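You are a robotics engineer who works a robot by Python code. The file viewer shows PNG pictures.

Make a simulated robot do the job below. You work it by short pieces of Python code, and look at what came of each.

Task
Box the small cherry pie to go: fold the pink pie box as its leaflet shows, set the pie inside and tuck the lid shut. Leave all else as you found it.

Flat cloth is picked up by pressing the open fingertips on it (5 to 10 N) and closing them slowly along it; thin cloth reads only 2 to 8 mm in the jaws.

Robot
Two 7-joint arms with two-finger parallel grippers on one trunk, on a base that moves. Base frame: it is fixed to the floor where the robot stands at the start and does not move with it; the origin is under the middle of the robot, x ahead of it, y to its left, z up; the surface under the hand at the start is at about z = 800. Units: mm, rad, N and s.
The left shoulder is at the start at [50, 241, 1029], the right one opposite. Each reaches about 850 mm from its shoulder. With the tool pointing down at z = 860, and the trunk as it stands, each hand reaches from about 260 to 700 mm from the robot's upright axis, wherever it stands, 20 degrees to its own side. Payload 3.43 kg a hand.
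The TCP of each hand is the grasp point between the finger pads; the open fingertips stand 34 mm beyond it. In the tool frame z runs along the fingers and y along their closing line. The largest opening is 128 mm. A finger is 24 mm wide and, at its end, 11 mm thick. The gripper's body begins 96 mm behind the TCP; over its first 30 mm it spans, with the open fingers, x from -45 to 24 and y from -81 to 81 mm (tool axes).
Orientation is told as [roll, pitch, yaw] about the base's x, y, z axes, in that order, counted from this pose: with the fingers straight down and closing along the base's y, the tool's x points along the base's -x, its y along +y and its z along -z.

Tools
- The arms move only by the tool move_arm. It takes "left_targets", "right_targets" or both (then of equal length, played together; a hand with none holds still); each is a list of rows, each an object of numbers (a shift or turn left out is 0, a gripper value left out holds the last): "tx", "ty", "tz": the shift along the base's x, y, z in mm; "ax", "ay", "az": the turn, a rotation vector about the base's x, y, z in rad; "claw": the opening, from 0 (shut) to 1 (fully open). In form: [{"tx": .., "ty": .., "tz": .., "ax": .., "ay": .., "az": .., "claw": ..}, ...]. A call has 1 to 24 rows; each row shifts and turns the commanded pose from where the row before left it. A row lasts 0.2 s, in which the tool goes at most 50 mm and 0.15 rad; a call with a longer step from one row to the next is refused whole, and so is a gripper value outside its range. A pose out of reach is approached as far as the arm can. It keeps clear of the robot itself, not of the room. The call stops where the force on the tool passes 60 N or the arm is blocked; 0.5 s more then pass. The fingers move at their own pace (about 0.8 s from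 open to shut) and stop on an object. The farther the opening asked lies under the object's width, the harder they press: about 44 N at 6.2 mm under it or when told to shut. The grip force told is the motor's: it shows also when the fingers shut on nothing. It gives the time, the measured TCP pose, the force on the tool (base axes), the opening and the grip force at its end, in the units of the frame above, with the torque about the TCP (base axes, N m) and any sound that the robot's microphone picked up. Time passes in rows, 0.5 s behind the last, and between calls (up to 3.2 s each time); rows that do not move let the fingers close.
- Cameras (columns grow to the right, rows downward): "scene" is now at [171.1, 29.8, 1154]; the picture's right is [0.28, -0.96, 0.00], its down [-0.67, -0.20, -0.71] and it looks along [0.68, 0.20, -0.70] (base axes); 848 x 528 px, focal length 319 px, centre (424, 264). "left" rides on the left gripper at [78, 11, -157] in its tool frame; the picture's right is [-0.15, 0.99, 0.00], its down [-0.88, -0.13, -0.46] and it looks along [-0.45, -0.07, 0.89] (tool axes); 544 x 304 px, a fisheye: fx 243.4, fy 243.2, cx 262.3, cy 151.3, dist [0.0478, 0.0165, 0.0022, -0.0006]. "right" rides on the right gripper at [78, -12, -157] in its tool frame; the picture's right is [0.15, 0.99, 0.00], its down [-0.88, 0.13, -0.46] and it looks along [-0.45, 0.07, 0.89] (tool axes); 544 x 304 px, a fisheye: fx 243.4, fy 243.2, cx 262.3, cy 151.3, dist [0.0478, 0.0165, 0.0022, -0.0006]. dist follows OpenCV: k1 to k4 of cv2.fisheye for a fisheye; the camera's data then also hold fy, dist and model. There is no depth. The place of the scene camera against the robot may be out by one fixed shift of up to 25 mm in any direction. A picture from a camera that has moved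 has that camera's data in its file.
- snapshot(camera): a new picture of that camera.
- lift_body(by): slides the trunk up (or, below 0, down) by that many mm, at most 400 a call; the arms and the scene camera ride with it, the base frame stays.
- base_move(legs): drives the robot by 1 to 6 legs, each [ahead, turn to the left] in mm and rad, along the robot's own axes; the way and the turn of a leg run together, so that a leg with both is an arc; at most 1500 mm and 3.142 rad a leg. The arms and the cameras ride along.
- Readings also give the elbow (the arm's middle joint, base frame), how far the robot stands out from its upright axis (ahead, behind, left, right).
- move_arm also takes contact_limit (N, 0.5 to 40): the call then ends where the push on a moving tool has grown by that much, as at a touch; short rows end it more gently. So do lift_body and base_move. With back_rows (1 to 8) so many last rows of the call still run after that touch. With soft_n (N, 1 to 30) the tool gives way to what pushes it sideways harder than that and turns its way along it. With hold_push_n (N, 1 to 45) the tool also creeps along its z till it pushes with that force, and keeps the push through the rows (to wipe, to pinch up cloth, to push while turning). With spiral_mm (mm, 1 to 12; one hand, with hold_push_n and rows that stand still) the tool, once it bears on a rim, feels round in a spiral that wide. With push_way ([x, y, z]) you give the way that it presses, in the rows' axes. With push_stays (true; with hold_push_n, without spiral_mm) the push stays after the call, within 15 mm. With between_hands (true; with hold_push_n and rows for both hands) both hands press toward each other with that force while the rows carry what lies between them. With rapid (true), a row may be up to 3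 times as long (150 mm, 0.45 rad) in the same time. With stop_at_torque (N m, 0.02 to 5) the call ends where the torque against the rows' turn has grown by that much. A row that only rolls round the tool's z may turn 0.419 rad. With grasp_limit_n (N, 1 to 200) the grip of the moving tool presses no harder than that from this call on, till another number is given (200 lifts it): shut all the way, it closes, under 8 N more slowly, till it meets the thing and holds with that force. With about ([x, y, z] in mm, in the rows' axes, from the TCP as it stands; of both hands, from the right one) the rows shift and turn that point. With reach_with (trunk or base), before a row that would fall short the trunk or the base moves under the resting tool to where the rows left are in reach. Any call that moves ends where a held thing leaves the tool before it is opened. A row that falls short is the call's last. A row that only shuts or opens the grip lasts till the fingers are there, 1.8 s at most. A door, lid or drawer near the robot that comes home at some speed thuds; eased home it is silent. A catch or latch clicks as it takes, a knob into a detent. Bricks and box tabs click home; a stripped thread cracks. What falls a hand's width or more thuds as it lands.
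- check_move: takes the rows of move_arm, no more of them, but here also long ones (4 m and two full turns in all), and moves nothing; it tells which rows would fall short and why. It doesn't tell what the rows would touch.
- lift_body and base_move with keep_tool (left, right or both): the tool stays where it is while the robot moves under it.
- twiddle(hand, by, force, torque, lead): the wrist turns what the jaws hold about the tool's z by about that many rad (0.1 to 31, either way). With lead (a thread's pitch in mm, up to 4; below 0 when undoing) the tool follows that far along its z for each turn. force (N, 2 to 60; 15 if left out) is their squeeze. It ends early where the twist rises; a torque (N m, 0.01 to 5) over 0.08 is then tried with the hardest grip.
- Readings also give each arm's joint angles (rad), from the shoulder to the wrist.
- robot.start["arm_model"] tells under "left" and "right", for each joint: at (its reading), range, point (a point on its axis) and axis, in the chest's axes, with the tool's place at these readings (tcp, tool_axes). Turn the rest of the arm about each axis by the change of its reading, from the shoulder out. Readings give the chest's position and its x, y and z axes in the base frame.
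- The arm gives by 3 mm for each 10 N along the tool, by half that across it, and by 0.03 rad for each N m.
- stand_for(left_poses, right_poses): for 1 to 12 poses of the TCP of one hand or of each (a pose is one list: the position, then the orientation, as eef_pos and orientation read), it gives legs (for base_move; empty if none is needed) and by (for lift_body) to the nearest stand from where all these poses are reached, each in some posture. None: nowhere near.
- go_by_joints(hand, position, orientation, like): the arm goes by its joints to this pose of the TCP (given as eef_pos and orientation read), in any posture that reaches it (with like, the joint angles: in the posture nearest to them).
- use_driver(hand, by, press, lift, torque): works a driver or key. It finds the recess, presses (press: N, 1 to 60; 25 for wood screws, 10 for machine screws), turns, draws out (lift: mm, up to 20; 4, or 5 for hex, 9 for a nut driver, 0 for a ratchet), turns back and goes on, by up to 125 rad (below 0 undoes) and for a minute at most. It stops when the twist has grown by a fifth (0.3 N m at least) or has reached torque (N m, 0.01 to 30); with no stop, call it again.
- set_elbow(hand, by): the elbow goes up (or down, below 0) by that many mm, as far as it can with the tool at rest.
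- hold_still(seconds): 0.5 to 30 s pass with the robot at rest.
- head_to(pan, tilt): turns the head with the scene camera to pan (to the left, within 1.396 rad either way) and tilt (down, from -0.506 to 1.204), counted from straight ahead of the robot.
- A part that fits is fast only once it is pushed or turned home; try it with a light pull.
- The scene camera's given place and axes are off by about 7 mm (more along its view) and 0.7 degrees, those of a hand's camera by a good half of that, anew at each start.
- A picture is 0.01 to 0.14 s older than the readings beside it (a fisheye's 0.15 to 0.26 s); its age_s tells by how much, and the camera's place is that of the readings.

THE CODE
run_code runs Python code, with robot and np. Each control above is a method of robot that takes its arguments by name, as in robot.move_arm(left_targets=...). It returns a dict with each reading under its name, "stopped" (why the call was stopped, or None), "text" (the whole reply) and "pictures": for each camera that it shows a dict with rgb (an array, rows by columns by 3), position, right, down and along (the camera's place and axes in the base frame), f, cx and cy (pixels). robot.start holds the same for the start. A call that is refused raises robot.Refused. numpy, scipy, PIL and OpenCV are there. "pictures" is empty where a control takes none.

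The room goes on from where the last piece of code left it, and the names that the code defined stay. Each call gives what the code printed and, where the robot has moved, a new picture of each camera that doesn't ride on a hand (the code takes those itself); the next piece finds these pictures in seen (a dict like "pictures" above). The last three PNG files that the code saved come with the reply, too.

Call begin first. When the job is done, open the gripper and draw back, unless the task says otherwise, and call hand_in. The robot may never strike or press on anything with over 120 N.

Request:
begin()

```text
The code runs in /workdir/runs/start0.
t: 0.0
left_eef_pos: [388.7, 206.7, 1037.2]
left_orientation: [0.0, -0.001, 0.001]
left_ft_force: [0.0, 0.2, -0.1]
left_ft_torque: [0.02, -0.03, 0.01]
left_gripper_width: 127.8
left_grasp_force: 0.0
left_joint angles: [2.026, 0.768, -1.349, 1.765, -1.107, 2.011, -2.002]
left_elbow: [264.1, 442.9, 1137.3]
right_eef_pos: [505.1, -124.2, 1051.7]
right_orientation: [0.0, 0.002, 0.0]
right_ft_force: [0.4, -0.2, 0.2]
right_ft_torque: [-0.02, 0.02, 0.0]
right_gripper_width: 128.0
right_grasp_force: 0.0
right_joint angles: [1.998, 0.326, -1.403, 1.124, -1.312, 2.011, -2.251]
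right_elbow: [320.5, -321.1, 1156.2]
trunk travel left (down, up): [-200.0, 201.0]
robot x, y, heading: [-0.3, -1.7, -0.001]
stands out: [554.0, 280.0, 510.0, 390.0]
chest position: [-0.2, -0.4, 1028.1]
chest axes: [[1.0, 0.0, 0.0], [0.0, 1.0, 0.0], [0.0, 0.0, 1.0]]
head pan, tilt: [0.286, 0.775]
at 0 s; pictures: scene
```

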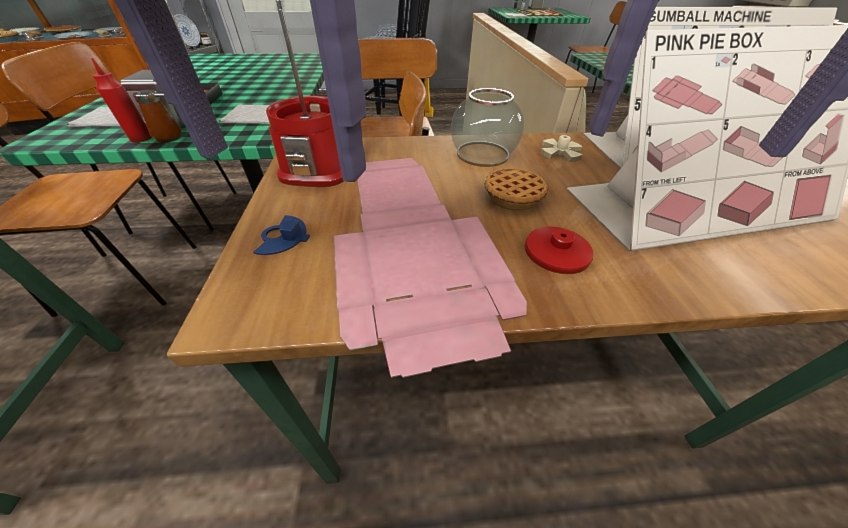

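```python
from PIL import Image
import cv2
print(robot.start.keys())
for k,v in robot.start.items():
    if k not in ('pictures','text'): print(k, v)
def save(p,name,scale=1):
    im=Image.fromarray(p['rgb'])
    if scale!=1: im=im.resize((int(im.width*scale),int(im.height*scale)),Image.LANCZOS)
    im.save(name)
for c in ['scene','left','right']:
    r=robot.snapshot(camera=c)
    p=r['pictures'][c]
    print({k:v for k,v in p.items() if k!='rgb'})
    save(p,c+'.png',2)
```

```text
dict_keys(['stopped', 'text', 't', 'left_eef_pos', 'left_orientation', 'left_ft_force', 'left_ft_torque', 'left_gripper_width', 'left_grasp_force', 'left_joint angles', 'left_elbow', 'right_eef_pos', 'right_orientation', 'right_ft_force', 'right_ft_torque', 'right_gripper_width', 'right_grasp_force', 'right_joint angles', 'right_elbow', 'trunk travel left (down, up)', 'robot x, y, heading', 'stands out', 'chest position', 'chest axes', 'head pan, tilt', 'pictures', 'arm_model'])
stopped None
t 0.0
left_eef_pos [388.7, 206.7, 1037.2]
left_orientation [0.0, -0.001, 0.001]
left_ft_force [0.0, 0.2, -0.1]
left_ft_torque [0.02, -0.03, 0.01]
left_gripper_width 127.8
left_grasp_force 0.0
left_joint angles [2.026, 0.768, -1.349, 1.765, -1.107, 2.011, -2.002]
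left_elbow [264.1, 442.9, 1137.3]
right_eef_pos [505.1, -124.2, 1051.7]
right_orientation [0.0, 0.002, 0.0]
right_ft_force [0.4, -0.2, 0.2]
right_ft_torque [-0.02, 0.02, 0.0]
right_gripper_width 128.0
right_grasp_force 0.0
right_joint angles [1.998, 0.326, -1.403, 1.124, -1.312, 2.011, -2.251]
right_elbow [320.5, -321.1, 1156.2]
trunk travel left (down, up) [-200.0, 201.0]
robot x, y, heading [-0.3, -1.7, -0.001]
stands out [554.0, 280.0, 510.0, 390.0]
chest position [-0.2, -0.4, 1028.1]
chest axes [[1.0, 0.0, 0.0], [0.0, 1.0, 0.0], [0.0, 0.0, 1.0]]
head pan, tilt [0.286, 0.775]
arm_model {'left': {'at': [2.02703, 0.76829, -1.34949, 1.76383, -1.10602, 2.00992, -2.00207], 'range': [[-1.15192, 2.96706], [-0.40143, 2.56563], [-2.56563, 2.56563], [0.03491, 2.51327], [-2.86234, 2.86234], [-2.00713, 2.00713], [-3.00197, 3.00197]], 'point': [[50.0, 176.7, 0.0], [50.0, 241.1, 0.0], [110.0, 305.8, 29.5], [260.3, 442.5, 108.1], [311.3, 374.6, 157.1], [388.6, 207.0, 244.0], [388.6, 206.9, 189.0]], 'axis': [[0.0, -1.0, 0.0], [-0.4406, 0.0, 0.8977], [-0.6455, -0.6949, -0.3168], [0.5668, -0.1578, -0.8086], [-0.3786, 0.8218, -0.4258], [0.9081, 0.4187, 0.0006], [-0.0008, 0.0004, 1.0]], 'slides': [False, False, False, False, False, False, False], 'tcp': [388.8, 206.9, 8.0], 'tool_axes': [[-1.0, -0.0008, -0.0008], [-0.0008, 1.0, -0.0004], [0.0008, -0.0004, -1.0]]}, 'right': {'at': [1.9977, 0.32673, -1.40255, 1.12382, -1.31266, 2.00992, -2.252], 'range': [[-1.15192, 2.96706], [-0.40143, 2.56563], [-2.56563, 2.56563], [0.03491, 2.51327], [-2.86234, 2.86234], [-2.00713, 2.00713], [-3.00197, 3.00197]], 'point': [[50.0, -176.8, 0.0], [50.0, -241.2, 0.0], [130.2, -271.0, 36.5], [321.6, -322.0, 127.3], [390.0, -268.3, 172.7], [506.2, -124.9, 259.4], [506.2, -124.9, 204.4]], 'axis': [[0.0, -1.0,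 0.0], [0.4141, 0.0, -0.9102], [0.862, -0.321, 0.3922], [-0.4572, -0.1586, 0.8751], [0.5699, 0.7032, 0.4252], [-0.7769, 0.6296, -0.0001], [0.0, 0.0, -1.0]], 'slides': [False, False, False, False, False, False, False], 'tcp': [506.2, -124.9, 23.4], 'tool_axes': [[-1.0, -0.0001, 0.0], [-0.0001, 1.0, 0.0], [0.0, 0.0, -1.0]]}}
{'position': array([ 171.1,   29.8, 1154. ]), 'right': array([ 0.2826, -0.9593,  0.    ]), 'down': array([-0.6717, -0.1978, -0.714 ]), 'along': array([ 0.6849,  0.2017, -0.7002]), 'f': 318.6, 'cx': 424.0, 'cy': 264.0, 'age_s': 0.015}
{'position': array([ 311.3,  217.8, 1192.5]), 'right': array([1.470e-01, 9.891e-01, 1.000e-04]), 'down': array([ 0.8802, -0.1309,  0.4562]), 'along': array([ 0.4513, -0.067 , -0.8898]), 'f': 243.4, 'cx': 262.3, 'cy': 151.3, 'fy': 243.2, 'dist': array([ 0.0478,  0.0165,  0.0022, -0.0006]), 'model': 'fisheye', 'age_s': 0.25}
{'position': array([ 428.7, -136.2, 1209.2]), 'right': array([-1.459e-01,  9.893e-01,  2.000e-04]), 'down': array([0.8803, 0.1298, 0.4562]), 'along': array([ 0.4513,  0.0667, -0.8898]), 'f': 243.4, 'cx': 262.3, 'cy': 151.3, 'fy': 243.2, 'dist': array([ 0.0478,  0.0165,  0.0022, -0.0006]), 'model': 'fisheye', 'age_s': 0.178}
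at 0 s; pictures: scene.png, left.png, right.png
```

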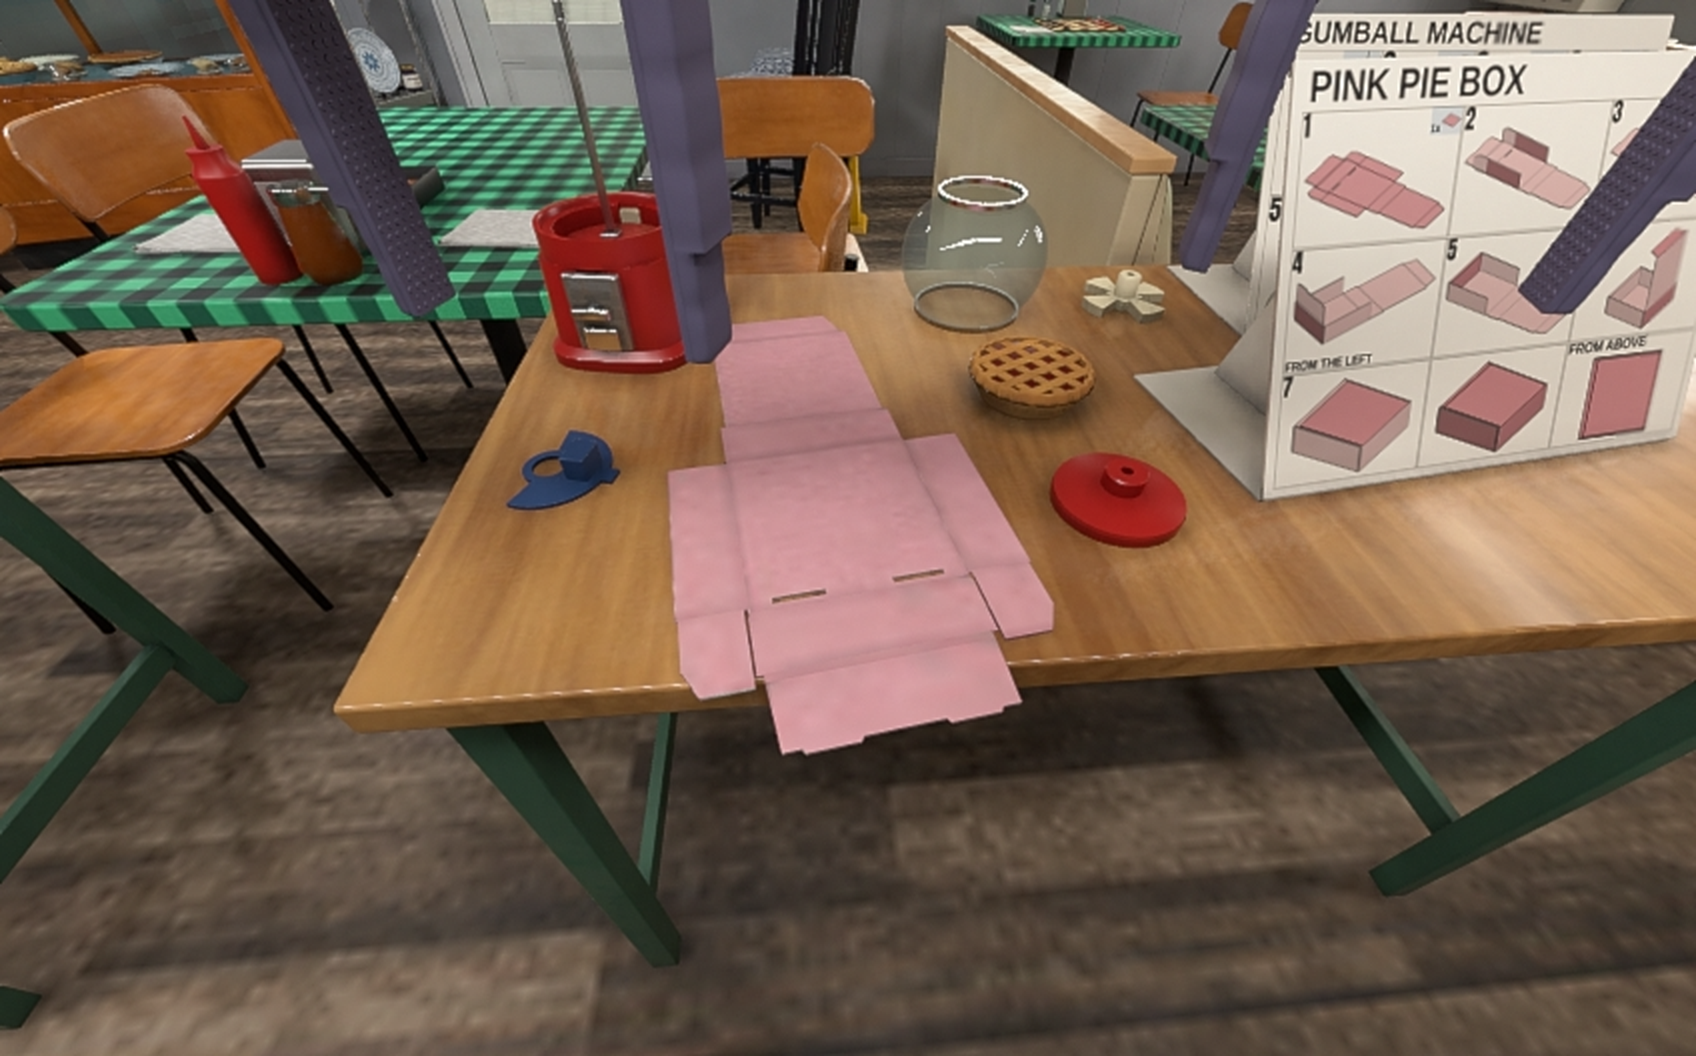

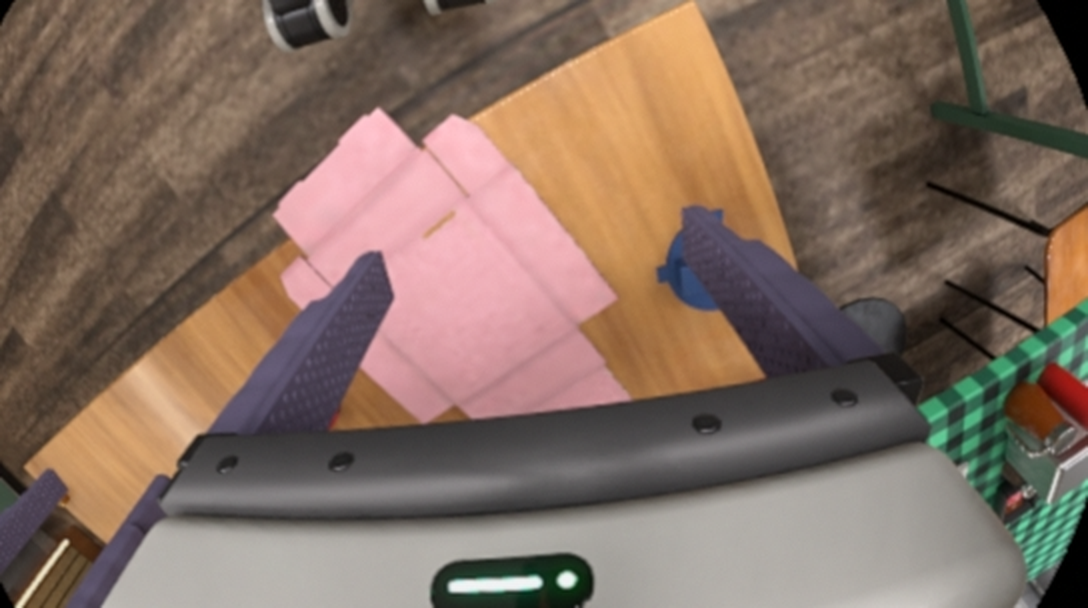

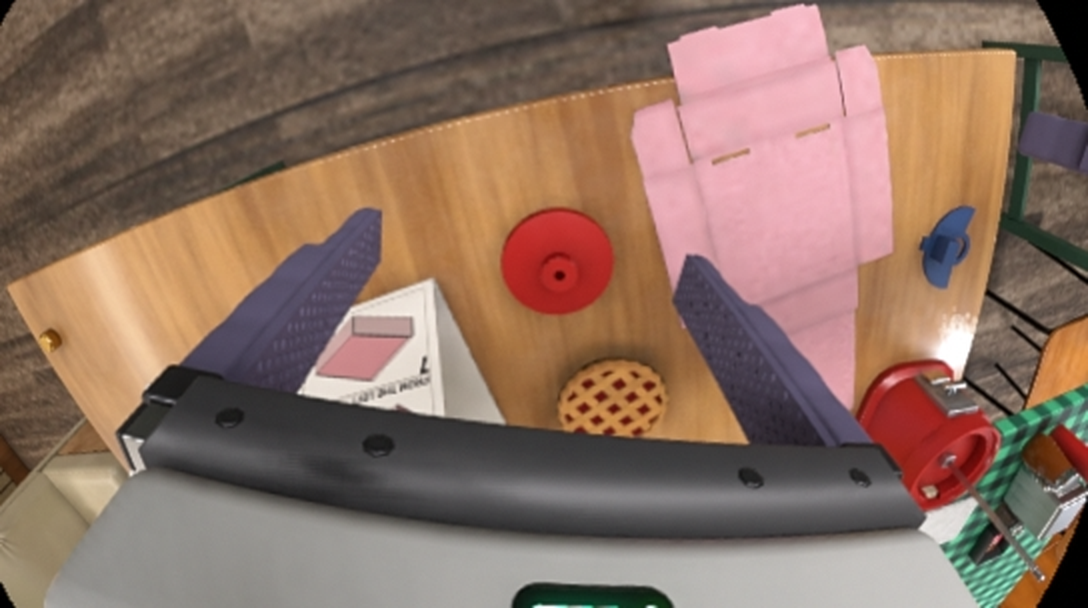

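```python
from scipy.spatial.transform import Rotation as Rot
np.set_printoptions(precision=1,suppress=True,linewidth=150)
def ray(p,u,v):
    if p.get('model')=='fisheye':
        K=np.array([[p['f'],0,p['cx']],[0,p['fy'],p['cy']],[0,0,1]])
        xd=(u-p['cx'])/p['f']; yd=(v-p['cy'])/p['fy']
        rd=np.hypot(xd,yd); th=rd; k=p['dist']
        for i in range(20):
            th=rd/(1+k[0]*th**2+k[1]*th**4+k[2]*th**6+k[3]*th**8)
        s=np.sin(th)/max(rd,1e-9)
        d=np.array([xd*s,yd*s,np.cos(th)])
    else:
        d=np.array([(u-p['cx'])/p['f'],(v-p['cy'])/p['f'],1.]); d/=np.linalg.norm(d)
    return d[0]*np.array(p['right'])+d[1]*np.array(p['down'])+d[2]*np.array(p['along'])
def bp(p,u,v,z=800):
    d=ray(p,u,v); o=np.array(p['position']); return o+d*(z-o[2])/d[2]
def proj(p,P):
    q=np.array(P,float)-np.array(p['position'])
    x,y,z=q@np.array(p['right']),q@np.array(p['down']),q@np.array(p['along'])
    if p.get('model')=='fisheye':
        r=np.hypot(x,y); th=np.arctan2(r,z); k=p['dist']
        rd=th*(1+k[0]*th**2+k[1]*th**4+k[2]*th**6+k[3]*th**8)
        return np.array([p['cx']+p['f']*rd*x/max(r,1e-9),p['cy']+p['fy']*rd*y/max(r,1e-9)])
    return np.array([p['cx']+p['f']*x/z,p['cy']+p['f']*y/z])
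def snap(c): return robot.snapshot(camera=c)['pictures'][c]
S0=snap('scene'); L0=snap('left'); R0=snap('right')
pts={'tableNL':(337,711),'tableNR':(1690,620),'tableFL':(730,274),'baseNL':(746,609),'baseNR':(970,572),'baseFL':(727,462),'baseFR':(903,439),'sideL_far':(668,471),'sideR_far':(956,434),
'innerNL':(782,753),'innerNR':(1021,702),'lidFR':(840,330),'tuckFR':(826,316),'lidNL':(722,427),'lidNR':(888,408),'pie':(1032,395),'redlid':(1118,505),'leafL':(1262,499),'leafR':(1678,437),'leafback':(1135,375),'blue':(565,475),'gum':(620,350),'globe':(966,306),'wheel':(1124,305)}
for k,(u,v) in pts.items(): print(k,bp(S0,u/2,v/2))
```

```text
tableNL [274.9 387.3 800. ]
tableNR [ 594.8 -452.5  800. ]
tableFL [938.  420.1 800. ]
baseNL [419.2 177.5 800. ]
baseNR [498.2  31.9 800. ]
baseFL [567.2 258.4 800. ]
baseFR [644.6 116.2 800. ]
sideL_far [541.1 302.6 800. ]
sideR_far [666.1  70.4 800. ]
innerNL [326.6 115.7 800. ]
innerNR [399.8 -14.8 800. ]
lidFR [829.8 233.5 800. ]
tuckFR [858.7 259.8 800. ]
lidNL [614.6 284.7 800. ]
lidNR [689.9 141.6 800. ]
pie [753.4   7.9 800. ]
redlid [606.2 -73.9 800. ]
leafL [ 647.8 -188.9  800. ]
leafR [ 851.  -573.5  800. ]
leafback [822.8 -92.6 800. ]
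blue [511.  385.7 800. ]
gum [716.5 454.1 800. ]
globe [932.7 102.7 800. ]
wheel [990.5 -83.9 800. ]
at 0 s; pictures: none, as the robot has not moved
```

```python
def rows_lin(d,n=None,rot=(0,0,0),claw=None,step=40):
    d=np.array(d,float); rot=np.array(rot,float)
    if n is None: n=int(max(1,np.ceil(np.linalg.norm(d)/step),np.ceil(np.linalg.norm(rot)/0.13)))
    rs=[]
    for i in range(n):
        r=dict(tx=d[0]/n,ty=d[1]/n,tz=d[2]/n,ax=rot[0]/n,ay=rot[1]/n,az=rot[2]/n)
        if claw is not None: r['claw']=claw
        rs.append(r)
    return rs
r=robot.move_arm(right_targets=rows_lin([-200,-200,0]))
print(r['text'])
r=robot.head_to(pan=-0.55,tilt=0.35)
p=snap('scene'); save(p,'a.png',2)
```

```text
t: 2.1
left_eef_pos: [388.8, 206.8, 1037.1]
left_orientation: [0.0, -0.001, 0.002]
left_ft_force: [0.1, 0.2, -0.5]
left_ft_torque: [-0.04, -0.01, 0.0]
left_gripper_width: 127.8
left_grasp_force: 0.0
left_joint angles: [2.026, 0.768, -1.349, 1.765, -1.107, 2.009, -2.002]
left_elbow: [264.1, 442.9, 1137.3]
right_eef_pos: [305.4, -324.1, 1056.5]
right_orientation: [0.004, -0.005, 0.002]
right_ft_force: [1.1, 0.1, -0.8]
right_ft_torque: [0.0, 0.03, -0.02]
right_gripper_width: 128.0
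right_grasp_force: 0.0
right_joint angles: [2.674, 1.155, -1.932, 1.95, -0.906, 2.009, -2.274]
right_elbow: [118.7, -516.5, 1152.6]
right joints allow a turn about the tool's z of: [5.236, -0.698]
trunk travel left (down, up): [-200.0, 201.0]
robot x, y, heading: [-0.3, -1.7, -0.001]
stands out: [434.0, 280.0, 510.0, 585.0]
chest position: [0.0, -0.3, 1028.2]
chest axes: [[1.0, 0.0001, -0.0002], [-0.0001, 1.0, -0.0002], [0.0002, 0.0002, 1.0]]
head pan, tilt: [0.286, 0.775]
at 4 s; pictures: scene, a.png
```

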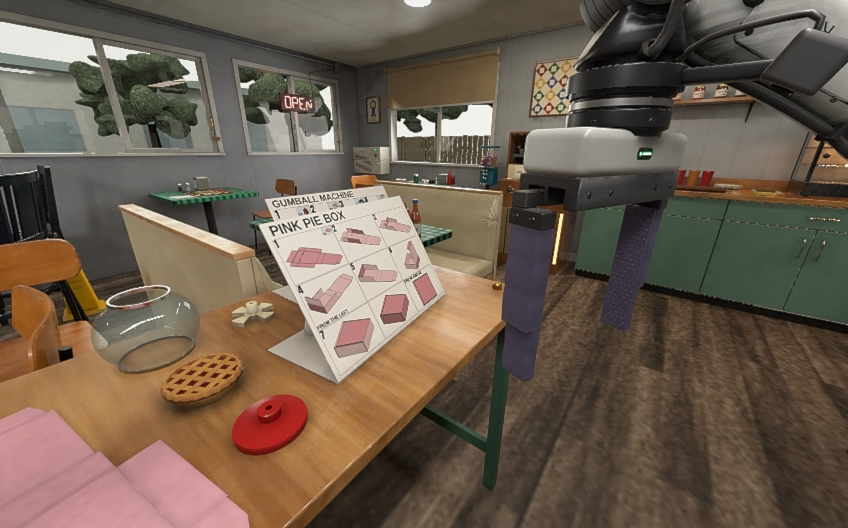

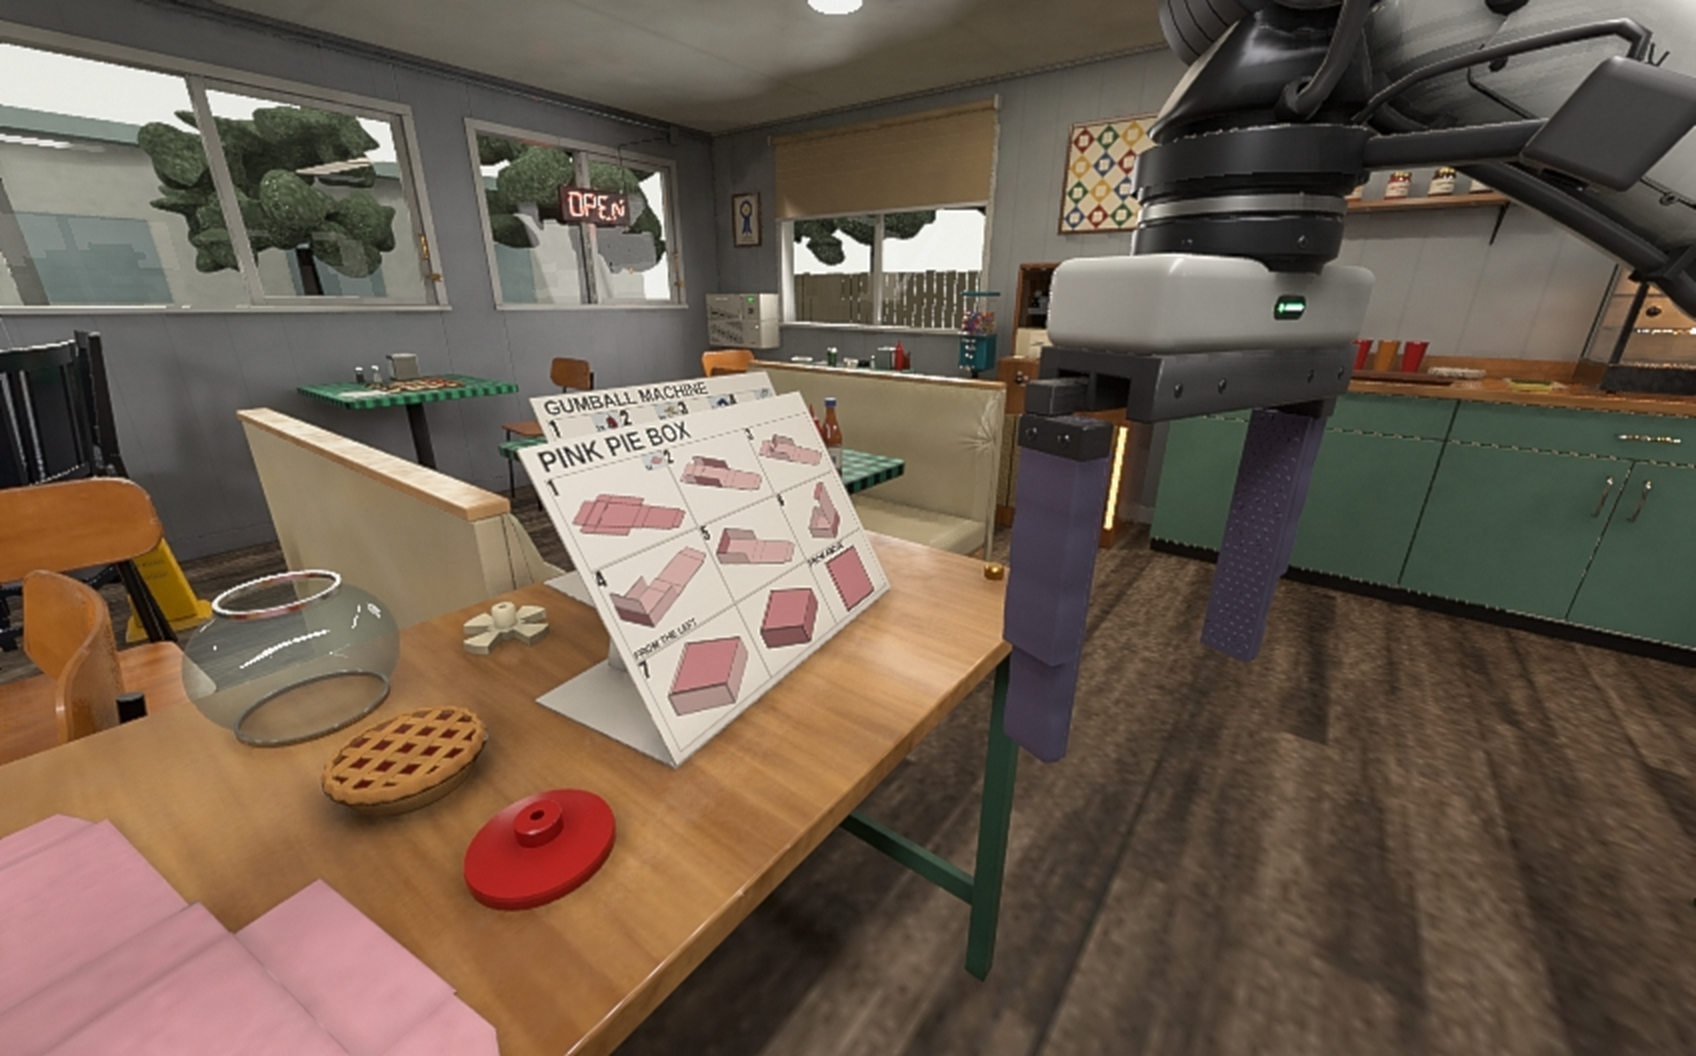

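```python
RD=np.diag([-1.,1,-1])
def R_from(o): return Rot.from_euler('xyz',o).as_matrix()@RD
def o_from(R): return Rot.from_matrix(R@RD).as_euler('xyz')
def unit(v): v=np.array(v,float); return v/np.linalg.norm(v)
def R_zx(z,x):
    z=unit(z); x=np.array(x,float); x=unit(x-z*(x@z)); return np.column_stack([x,np.cross(z,x),z])
def R_zy(z,y):
    z=unit(z); y=np.array(y,float); y=unit(y-z*(y@z)); return np.column_stack([np.cross(y,z),y,z])
ST={}
def upd(r):
    ST.update({k:v for k,v in r.items() if k not in('pictures',)}); return r
def pose(h): return np.array(ST[h+'_eef_pos'],float),R_from(ST[h+'_orientation'])
def f1(v,n=1): return [round(float(x),n) for x in v]
def show(r,hs=('left','right')):
    s='t=%s stopped=%s'%(r.get('t'),r.get('stopped'))
    for h in hs:
        s+='\n %s pos %s ori %s F %s T %s w %s g %s\n    q %s elbow %s'%(h,r[h+'_eef_pos'],r[h+'_orientation'],r[h+'_ft_force'],r[h+'_ft_torque'],r[h+'_gripper_width'],r[h+'_grasp_force'],r[h+'_joint angles'],r[h+'_elbow'])
    known=('t:','left_','right_','trunk travel','robot x','stands out','chest ','head pan','left joints','right joints')
    for l in r['text'].split('\n'):
        if not l.startswith(known): s+='\n  >> '+l
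    print(s)
def rows_to(p0,R0_,p1,R1,n=None,claw=None,step=40):
    rv=Rot.from_matrix(R1@R0_.T).as_rotvec()
    return rows_lin(np.array(p1)-p0,n,rv,claw,step)
upd(r)
nL=np.array([0.884,0.467,0]); 
zdir=nL*np.cos(0.6)+np.array([0,0,-np.sin(0.6)])
Rt=R_zx(zdir,[0,0,-1])
pt=np.array([650,-420,1020.])
p0,Rc=pose('right')
rs=rows_to(p0,Rc,pt,Rt)
print(len(rs)); print(robot.check_move(right_targets=rs)['text'])
```

```text
9
right hand would fall short: row 6, 7, 8, 9 (row 6: joint 7 at its end (1 is at the shoulder); short by 8.0 mm and 0.017 rad; another posture of the arm reaches the last pose; with reach_with the robot looks for a place from which the rows are in reach)
at 4 s; pictures: scene
```

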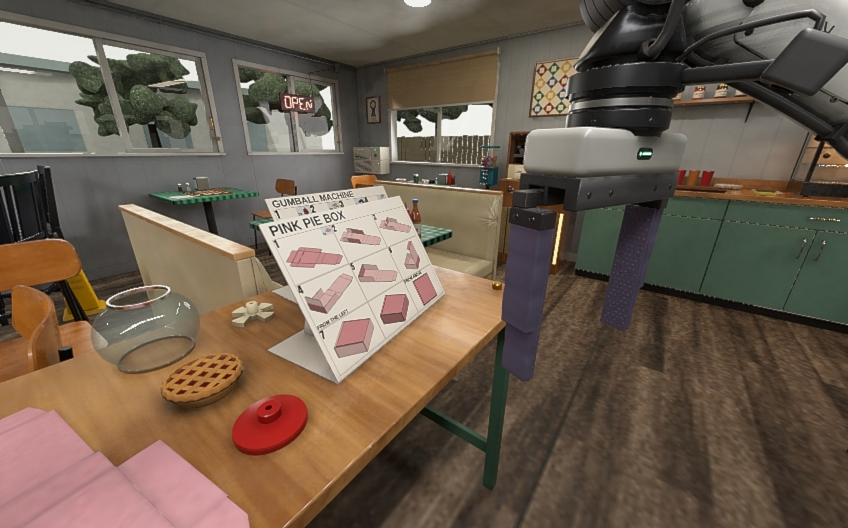

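```python
r=upd(robot.move_arm(right_targets=rows_lin([60,-60,0],n=12,rot=[0,0,-(np.pi-0.486)])[:1]*0+[dict(tx=5,ty=-5,az=-(np.pi-0.486)/20)]*20))
show(r,['right'])
zdir=nL*np.cos(0.35)+np.array([0,0,-np.sin(0.35)])
Rt=R_zx(zdir,[0,0,1])
pt=np.array([660,-430,990.])
p0,Rc=pose('right')
rs=rows_to(p0,Rc,pt,Rt)
print(len(rs)); print(robot.check_move(right_targets=rs)['text'])
```

```text
t=8.0 stopped=None
 right pos [408.4, -425.8, 1052.2] ori [-0.004, 0.0, -2.659] F [-0.9, 0.5, 0.6] T [0.0, 0.02, 0.01] w 128.0 g 0.1
    q [2.653, 1.04, -2.232, 1.468, -1.108, 1.936, -0.143] elbow [140.1, -501.5, 1175.2]
10
every row is in reach
at 8 s; pictures: scene
```

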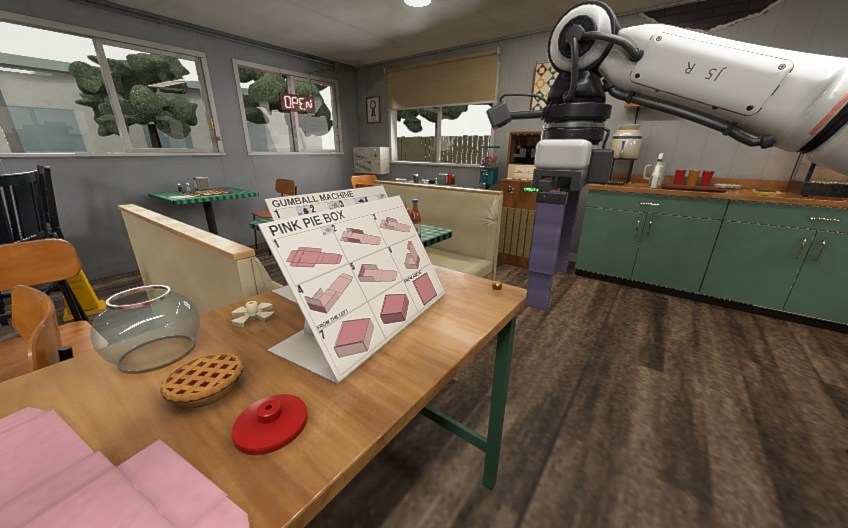

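```python
r=upd(robot.move_arm(right_targets=rs)); show(r,['right'])
p=snap('right'); save(p,'a.png',3)
```

```text
t=10.4 stopped=None
 right pos [657.0, -429.3, 988.4] ori [0.0, 1.221, -2.659] F [-1.1, 0.1, 0.3] T [0.03, 0.02, 0.02] w 128.0 g 0.0
    q [1.911, 1.255, -1.895, 1.337, -0.661, 0.553, -0.878] elbow [161.0, -529.2, 1061.9]
at 10 s; pictures: scene, a.png
```

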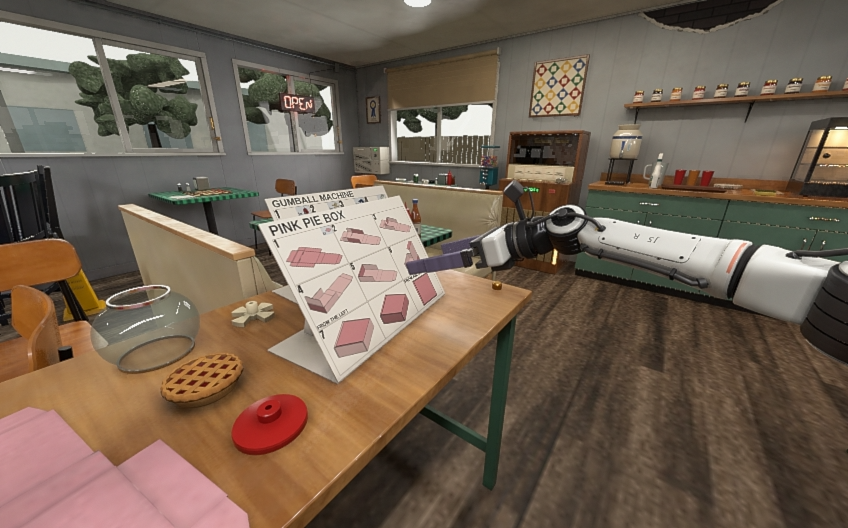

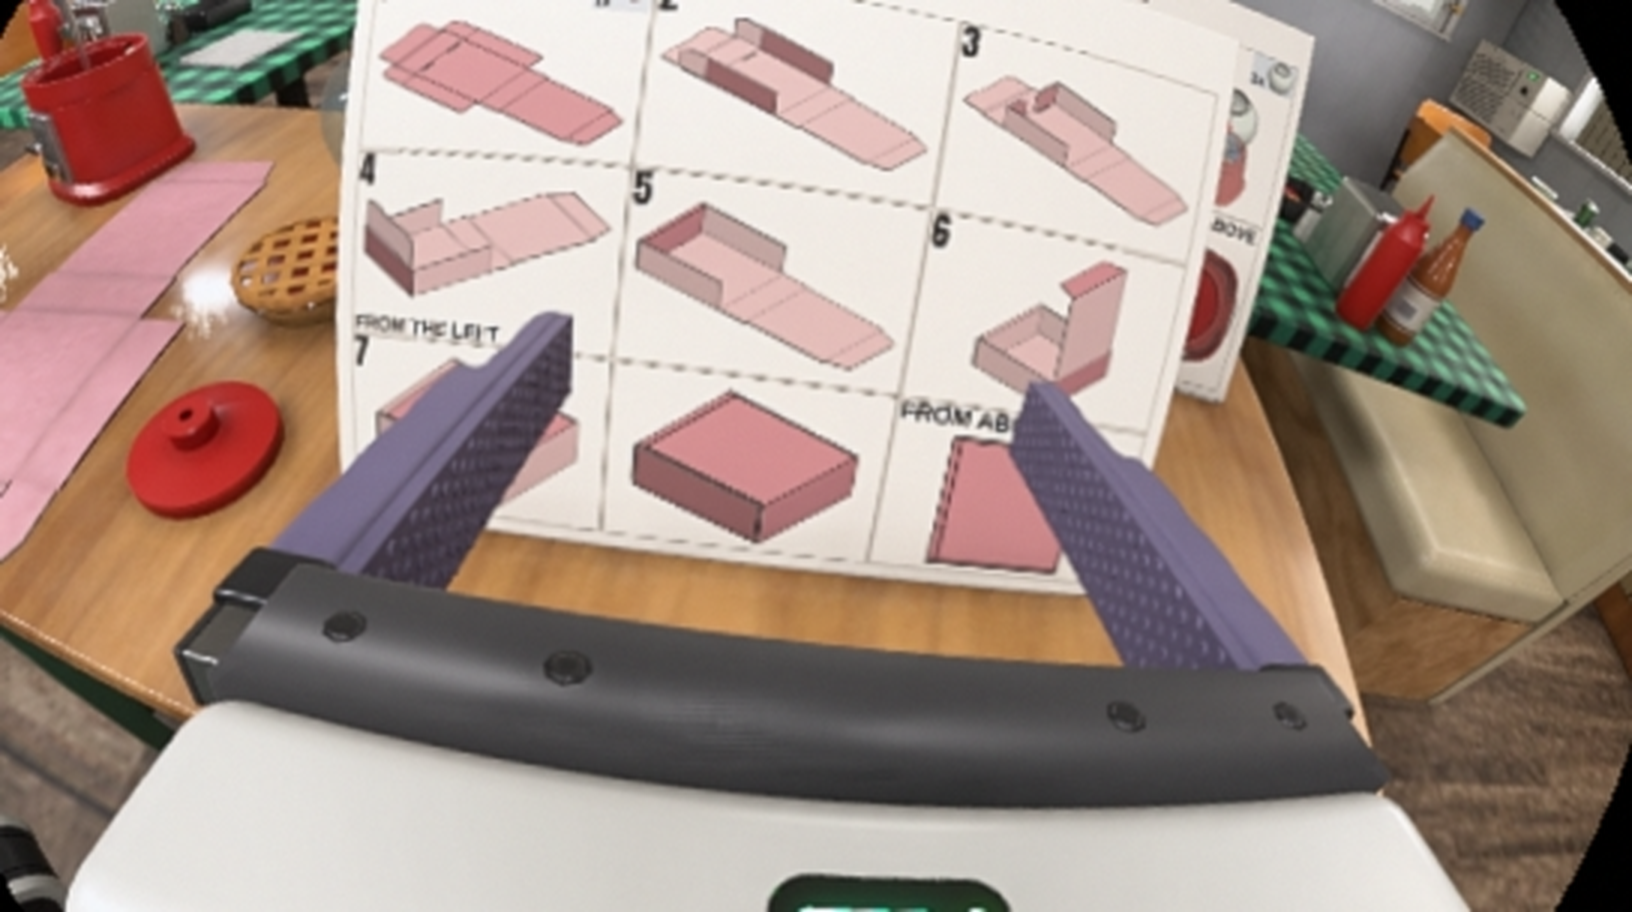

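```python
r=upd(robot.move_arm(right_targets=rows_lin(nL*70+np.array([0,0,35])+np.array([0.467,-0.884,0])*30,n=4),contact_limit=3)); show(r,['right'])
p=snap('right'); 
def crop(p,box,name,scale=4):
    im=Image.fromarray(p['rgb']).crop(box); im=im.resize((int(im.width*scale),int(im.height*scale)),Image.BICUBIC); im.save(name)
crop(p,(60,0,460,200),'a.png',4)
r=upd(robot.move_arm(right_targets=rows_lin(-nL*30+np.array([0,0,-105]),n=4),contact_limit=3)); show(r,['right'])
p=snap('right'); crop(p,(60,0,460,200),'b.png',4)
```

```text
t=14.2 stopped=None
 right pos [734.9, -421.6, 1026.3] ori [-0.002, 1.219, -2.661] F [-0.5, 0.2, 0.1] T [0.04, -0.03, 0.01] w 128.0 g 0.1
    q [1.854, 0.939, -1.833, 0.874, -0.536, 0.702, -0.965] elbow [241.0, -477.6, 1080.7]
t=18.9 stopped=None
 right pos [709.7, -434.6, 923.0] ori [0.002, 1.221, -2.659] F [-0.2, -0.3, -0.2] T [0.01, 0.03, -0.02] w 128.0 g 0.1
    q [1.613, 1.075, -1.744, 1.038, -0.408, 0.562, -1.197] elbow [214.1, -502.8, 1034.1]
at 19 s; pictures: scene, a.png, b.png
```

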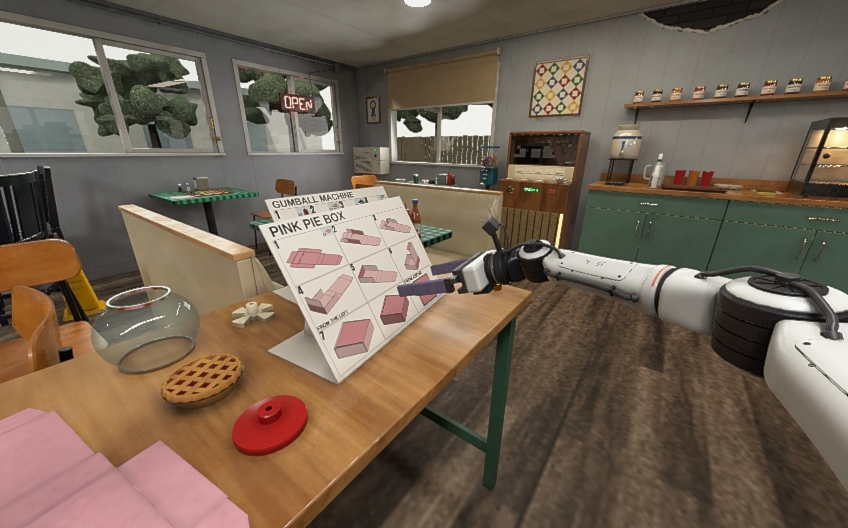

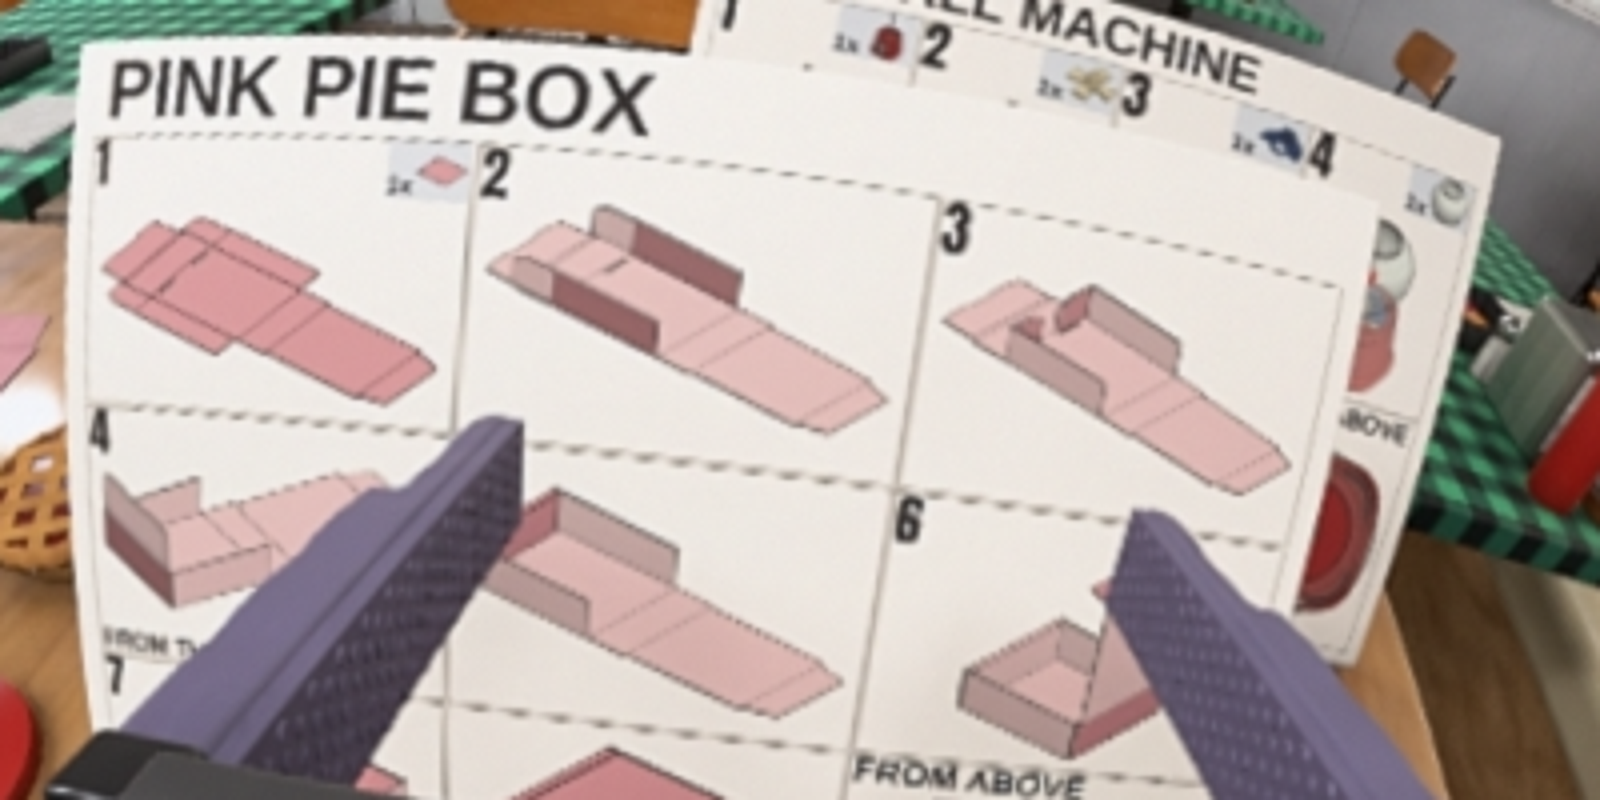

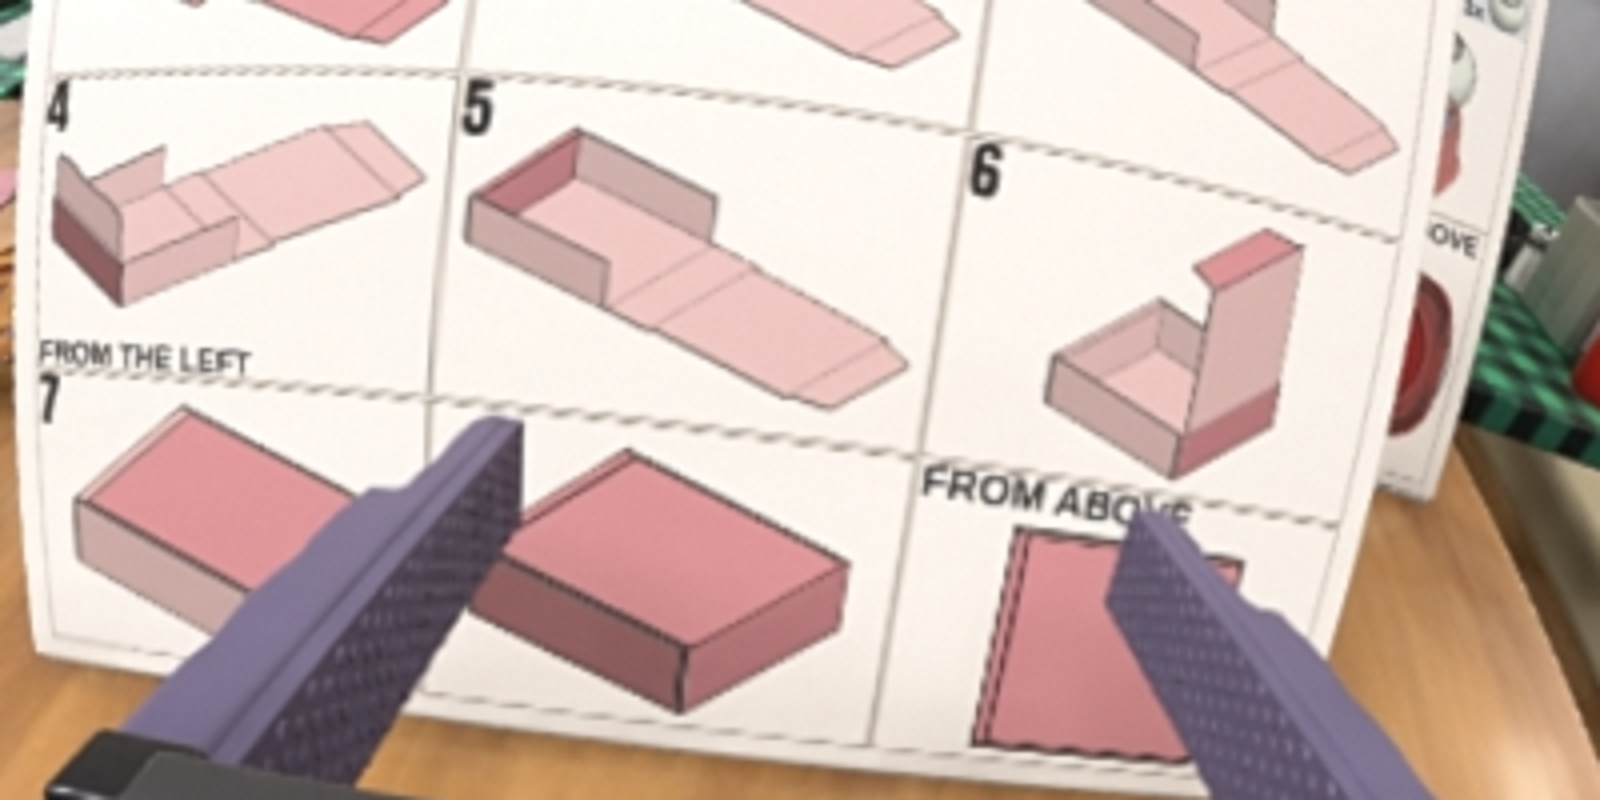

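```python
r=upd(robot.move_arm(right_targets=rows_lin(-nL*120+np.array([0,0,90]),n=5)))
p0,Rc=pose('right')
Rt=R_zx([0,0,-1],[0.884,0.467,0])
rs=rows_to(p0,Rc,[430,-330,1030],Rt)
print(robot.check_move(right_targets=rs)['text'])
r=upd(robot.move_arm(right_targets=rs)); show(r)
AM=robot.start['arm_model']
def fk(h,q,chest=None,Rch=None,full=False):
    m=AM[h]; R=np.eye(3); t=np.zeros(3); P=[];A=[]
    for i in range(7):
        a=unit(m['axis'][i]); p=np.array(m['point'][i])
        P.append(R@p+t); A.append(R@a)
        Ri=Rot.from_rotvec(a*(q[i]-m['at'][i])).as_matrix()
        t=R@(p-Ri@p)+t; R=R@Ri
    tcp=R@np.array(m['tcp'])+t; Rt=R@np.array(m['tool_axes']).T
    if chest is None: chest=np.array(ST['chest position']); Rch=np.array(ST['chest axes']).T
    tcp=Rch@tcp+chest; Rt=Rch@Rt; P=np.array(P)@Rch.T+chest; A=np.array(A)@Rch.T
    return (tcp,Rt,P,A) if full else (tcp,Rt)
for h in ['left','right']:
    print(fk(h,ST[h+'_joint angles'])[0],ST[h+'_eef_pos'])
print(fk('left',np.zeros(7),np.zeros(3),np.eye(3),True))
print(fk('right',np.zeros(7),np.zeros(3),np.eye(3),True))
r=upd(robot.head_to(pan=0.0,tilt=1.2))
```

```text
every row is in reach
t=22.9 stopped=None
 left pos [388.7, 206.5, 1037.2] ori [0.0, -0.001, 0.001] F [0.5, 0.0, -0.2] T [-0.02, -0.01, 0.0] w 127.8 g 0.1
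    q [2.026, 0.77, -1.351, 1.766, -1.107, 2.009, -2.002] elbow [261.2, 444.3, 1141.0]
 right pos [432.1, -333.5, 1029.7] ori [0.001, -0.001, -2.656] F [0.0, 0.1, 0.4] T [-0.04, 0.0, 0.02] w 128.0 g 0.0
    q [2.349, 0.958, -1.885, 1.58, -1.127, 1.901, 0.138] elbow [190.5, -484.0, 1159.5]
[ 388.5  207.3 1037.3] [388.7, 206.5, 1037.2]
[ 430.2 -334.2 1030.7] [432.1, -333.5, 1029.7]
(array([  50. ,  241.2, -845.9]), array([[-1.,  0.,  0.],
       [ 0.,  1.,  0.],
       [-0.,  0., -1.]]), array([[  50. ,  176.7,    0. ],
       [  50. ,  241.1,    0. ],
       [  50. ,  241.2,  -93. ],
       [  70.1,  241.1, -310. ],
       [  50. ,  241.1, -405.9],
       [  50. ,  241.1, -609.9],
       [  49.9,  241.1, -664.9]]), array([[ 0., -1.,  0.],
       [ 1.,  0.,  0.],
       [-0., -0.,  1.],
       [-0., -1., -0.],
       [ 0., -0.,  1.],
       [-0., -1., -0.],
       [-0., -0.,  1.]]))
(array([  50.1, -241.2, -846. ]), array([[-1.,  0.,  0.],
       [ 0.,  1., -0.],
       [-0., -0., -1.]]), array([[  50. , -176.8,    0. ],
       [  50. , -241.2,    0. ],
       [  50. , -241.1,  -93. ],
       [  70. , -241.2, -310. ],
       [  50. , -241.1, -406. ],
       [  50.1, -241.2, -610. ],
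       [  50.1, -241.2, -665. ]]), array([[ 0., -1.,  0.],
       [-1.,  0., -0.],
       [ 0., -0., -1.],
       [-0., -1.,  0.],
       [ 0., -0., -1.],
       [ 0., -1.,  0.],
       [ 0., -0., -1.]]))
at 24 s; pictures: scene
```

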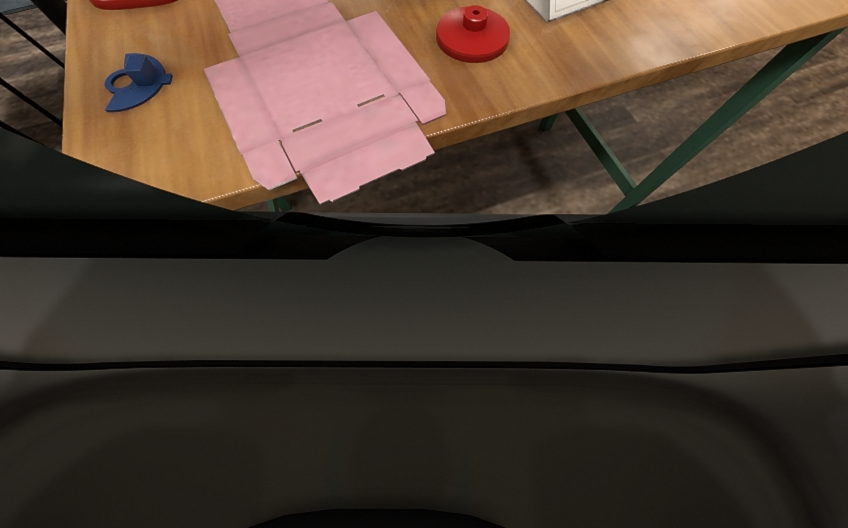

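```python
r=upd(robot.head_to(pan=1.39,tilt=0.6)); save(snap('scene'),'a.png')
r=upd(robot.head_to(pan=-1.39,tilt=0.6)); save(snap('scene'),'b.png')
r=upd(robot.head_to(pan=0.3,tilt=0.8)); save(snap('right'),'c.png',2)
```

```text
at 31 s; pictures: scene, a.png, b.png, c.png
```

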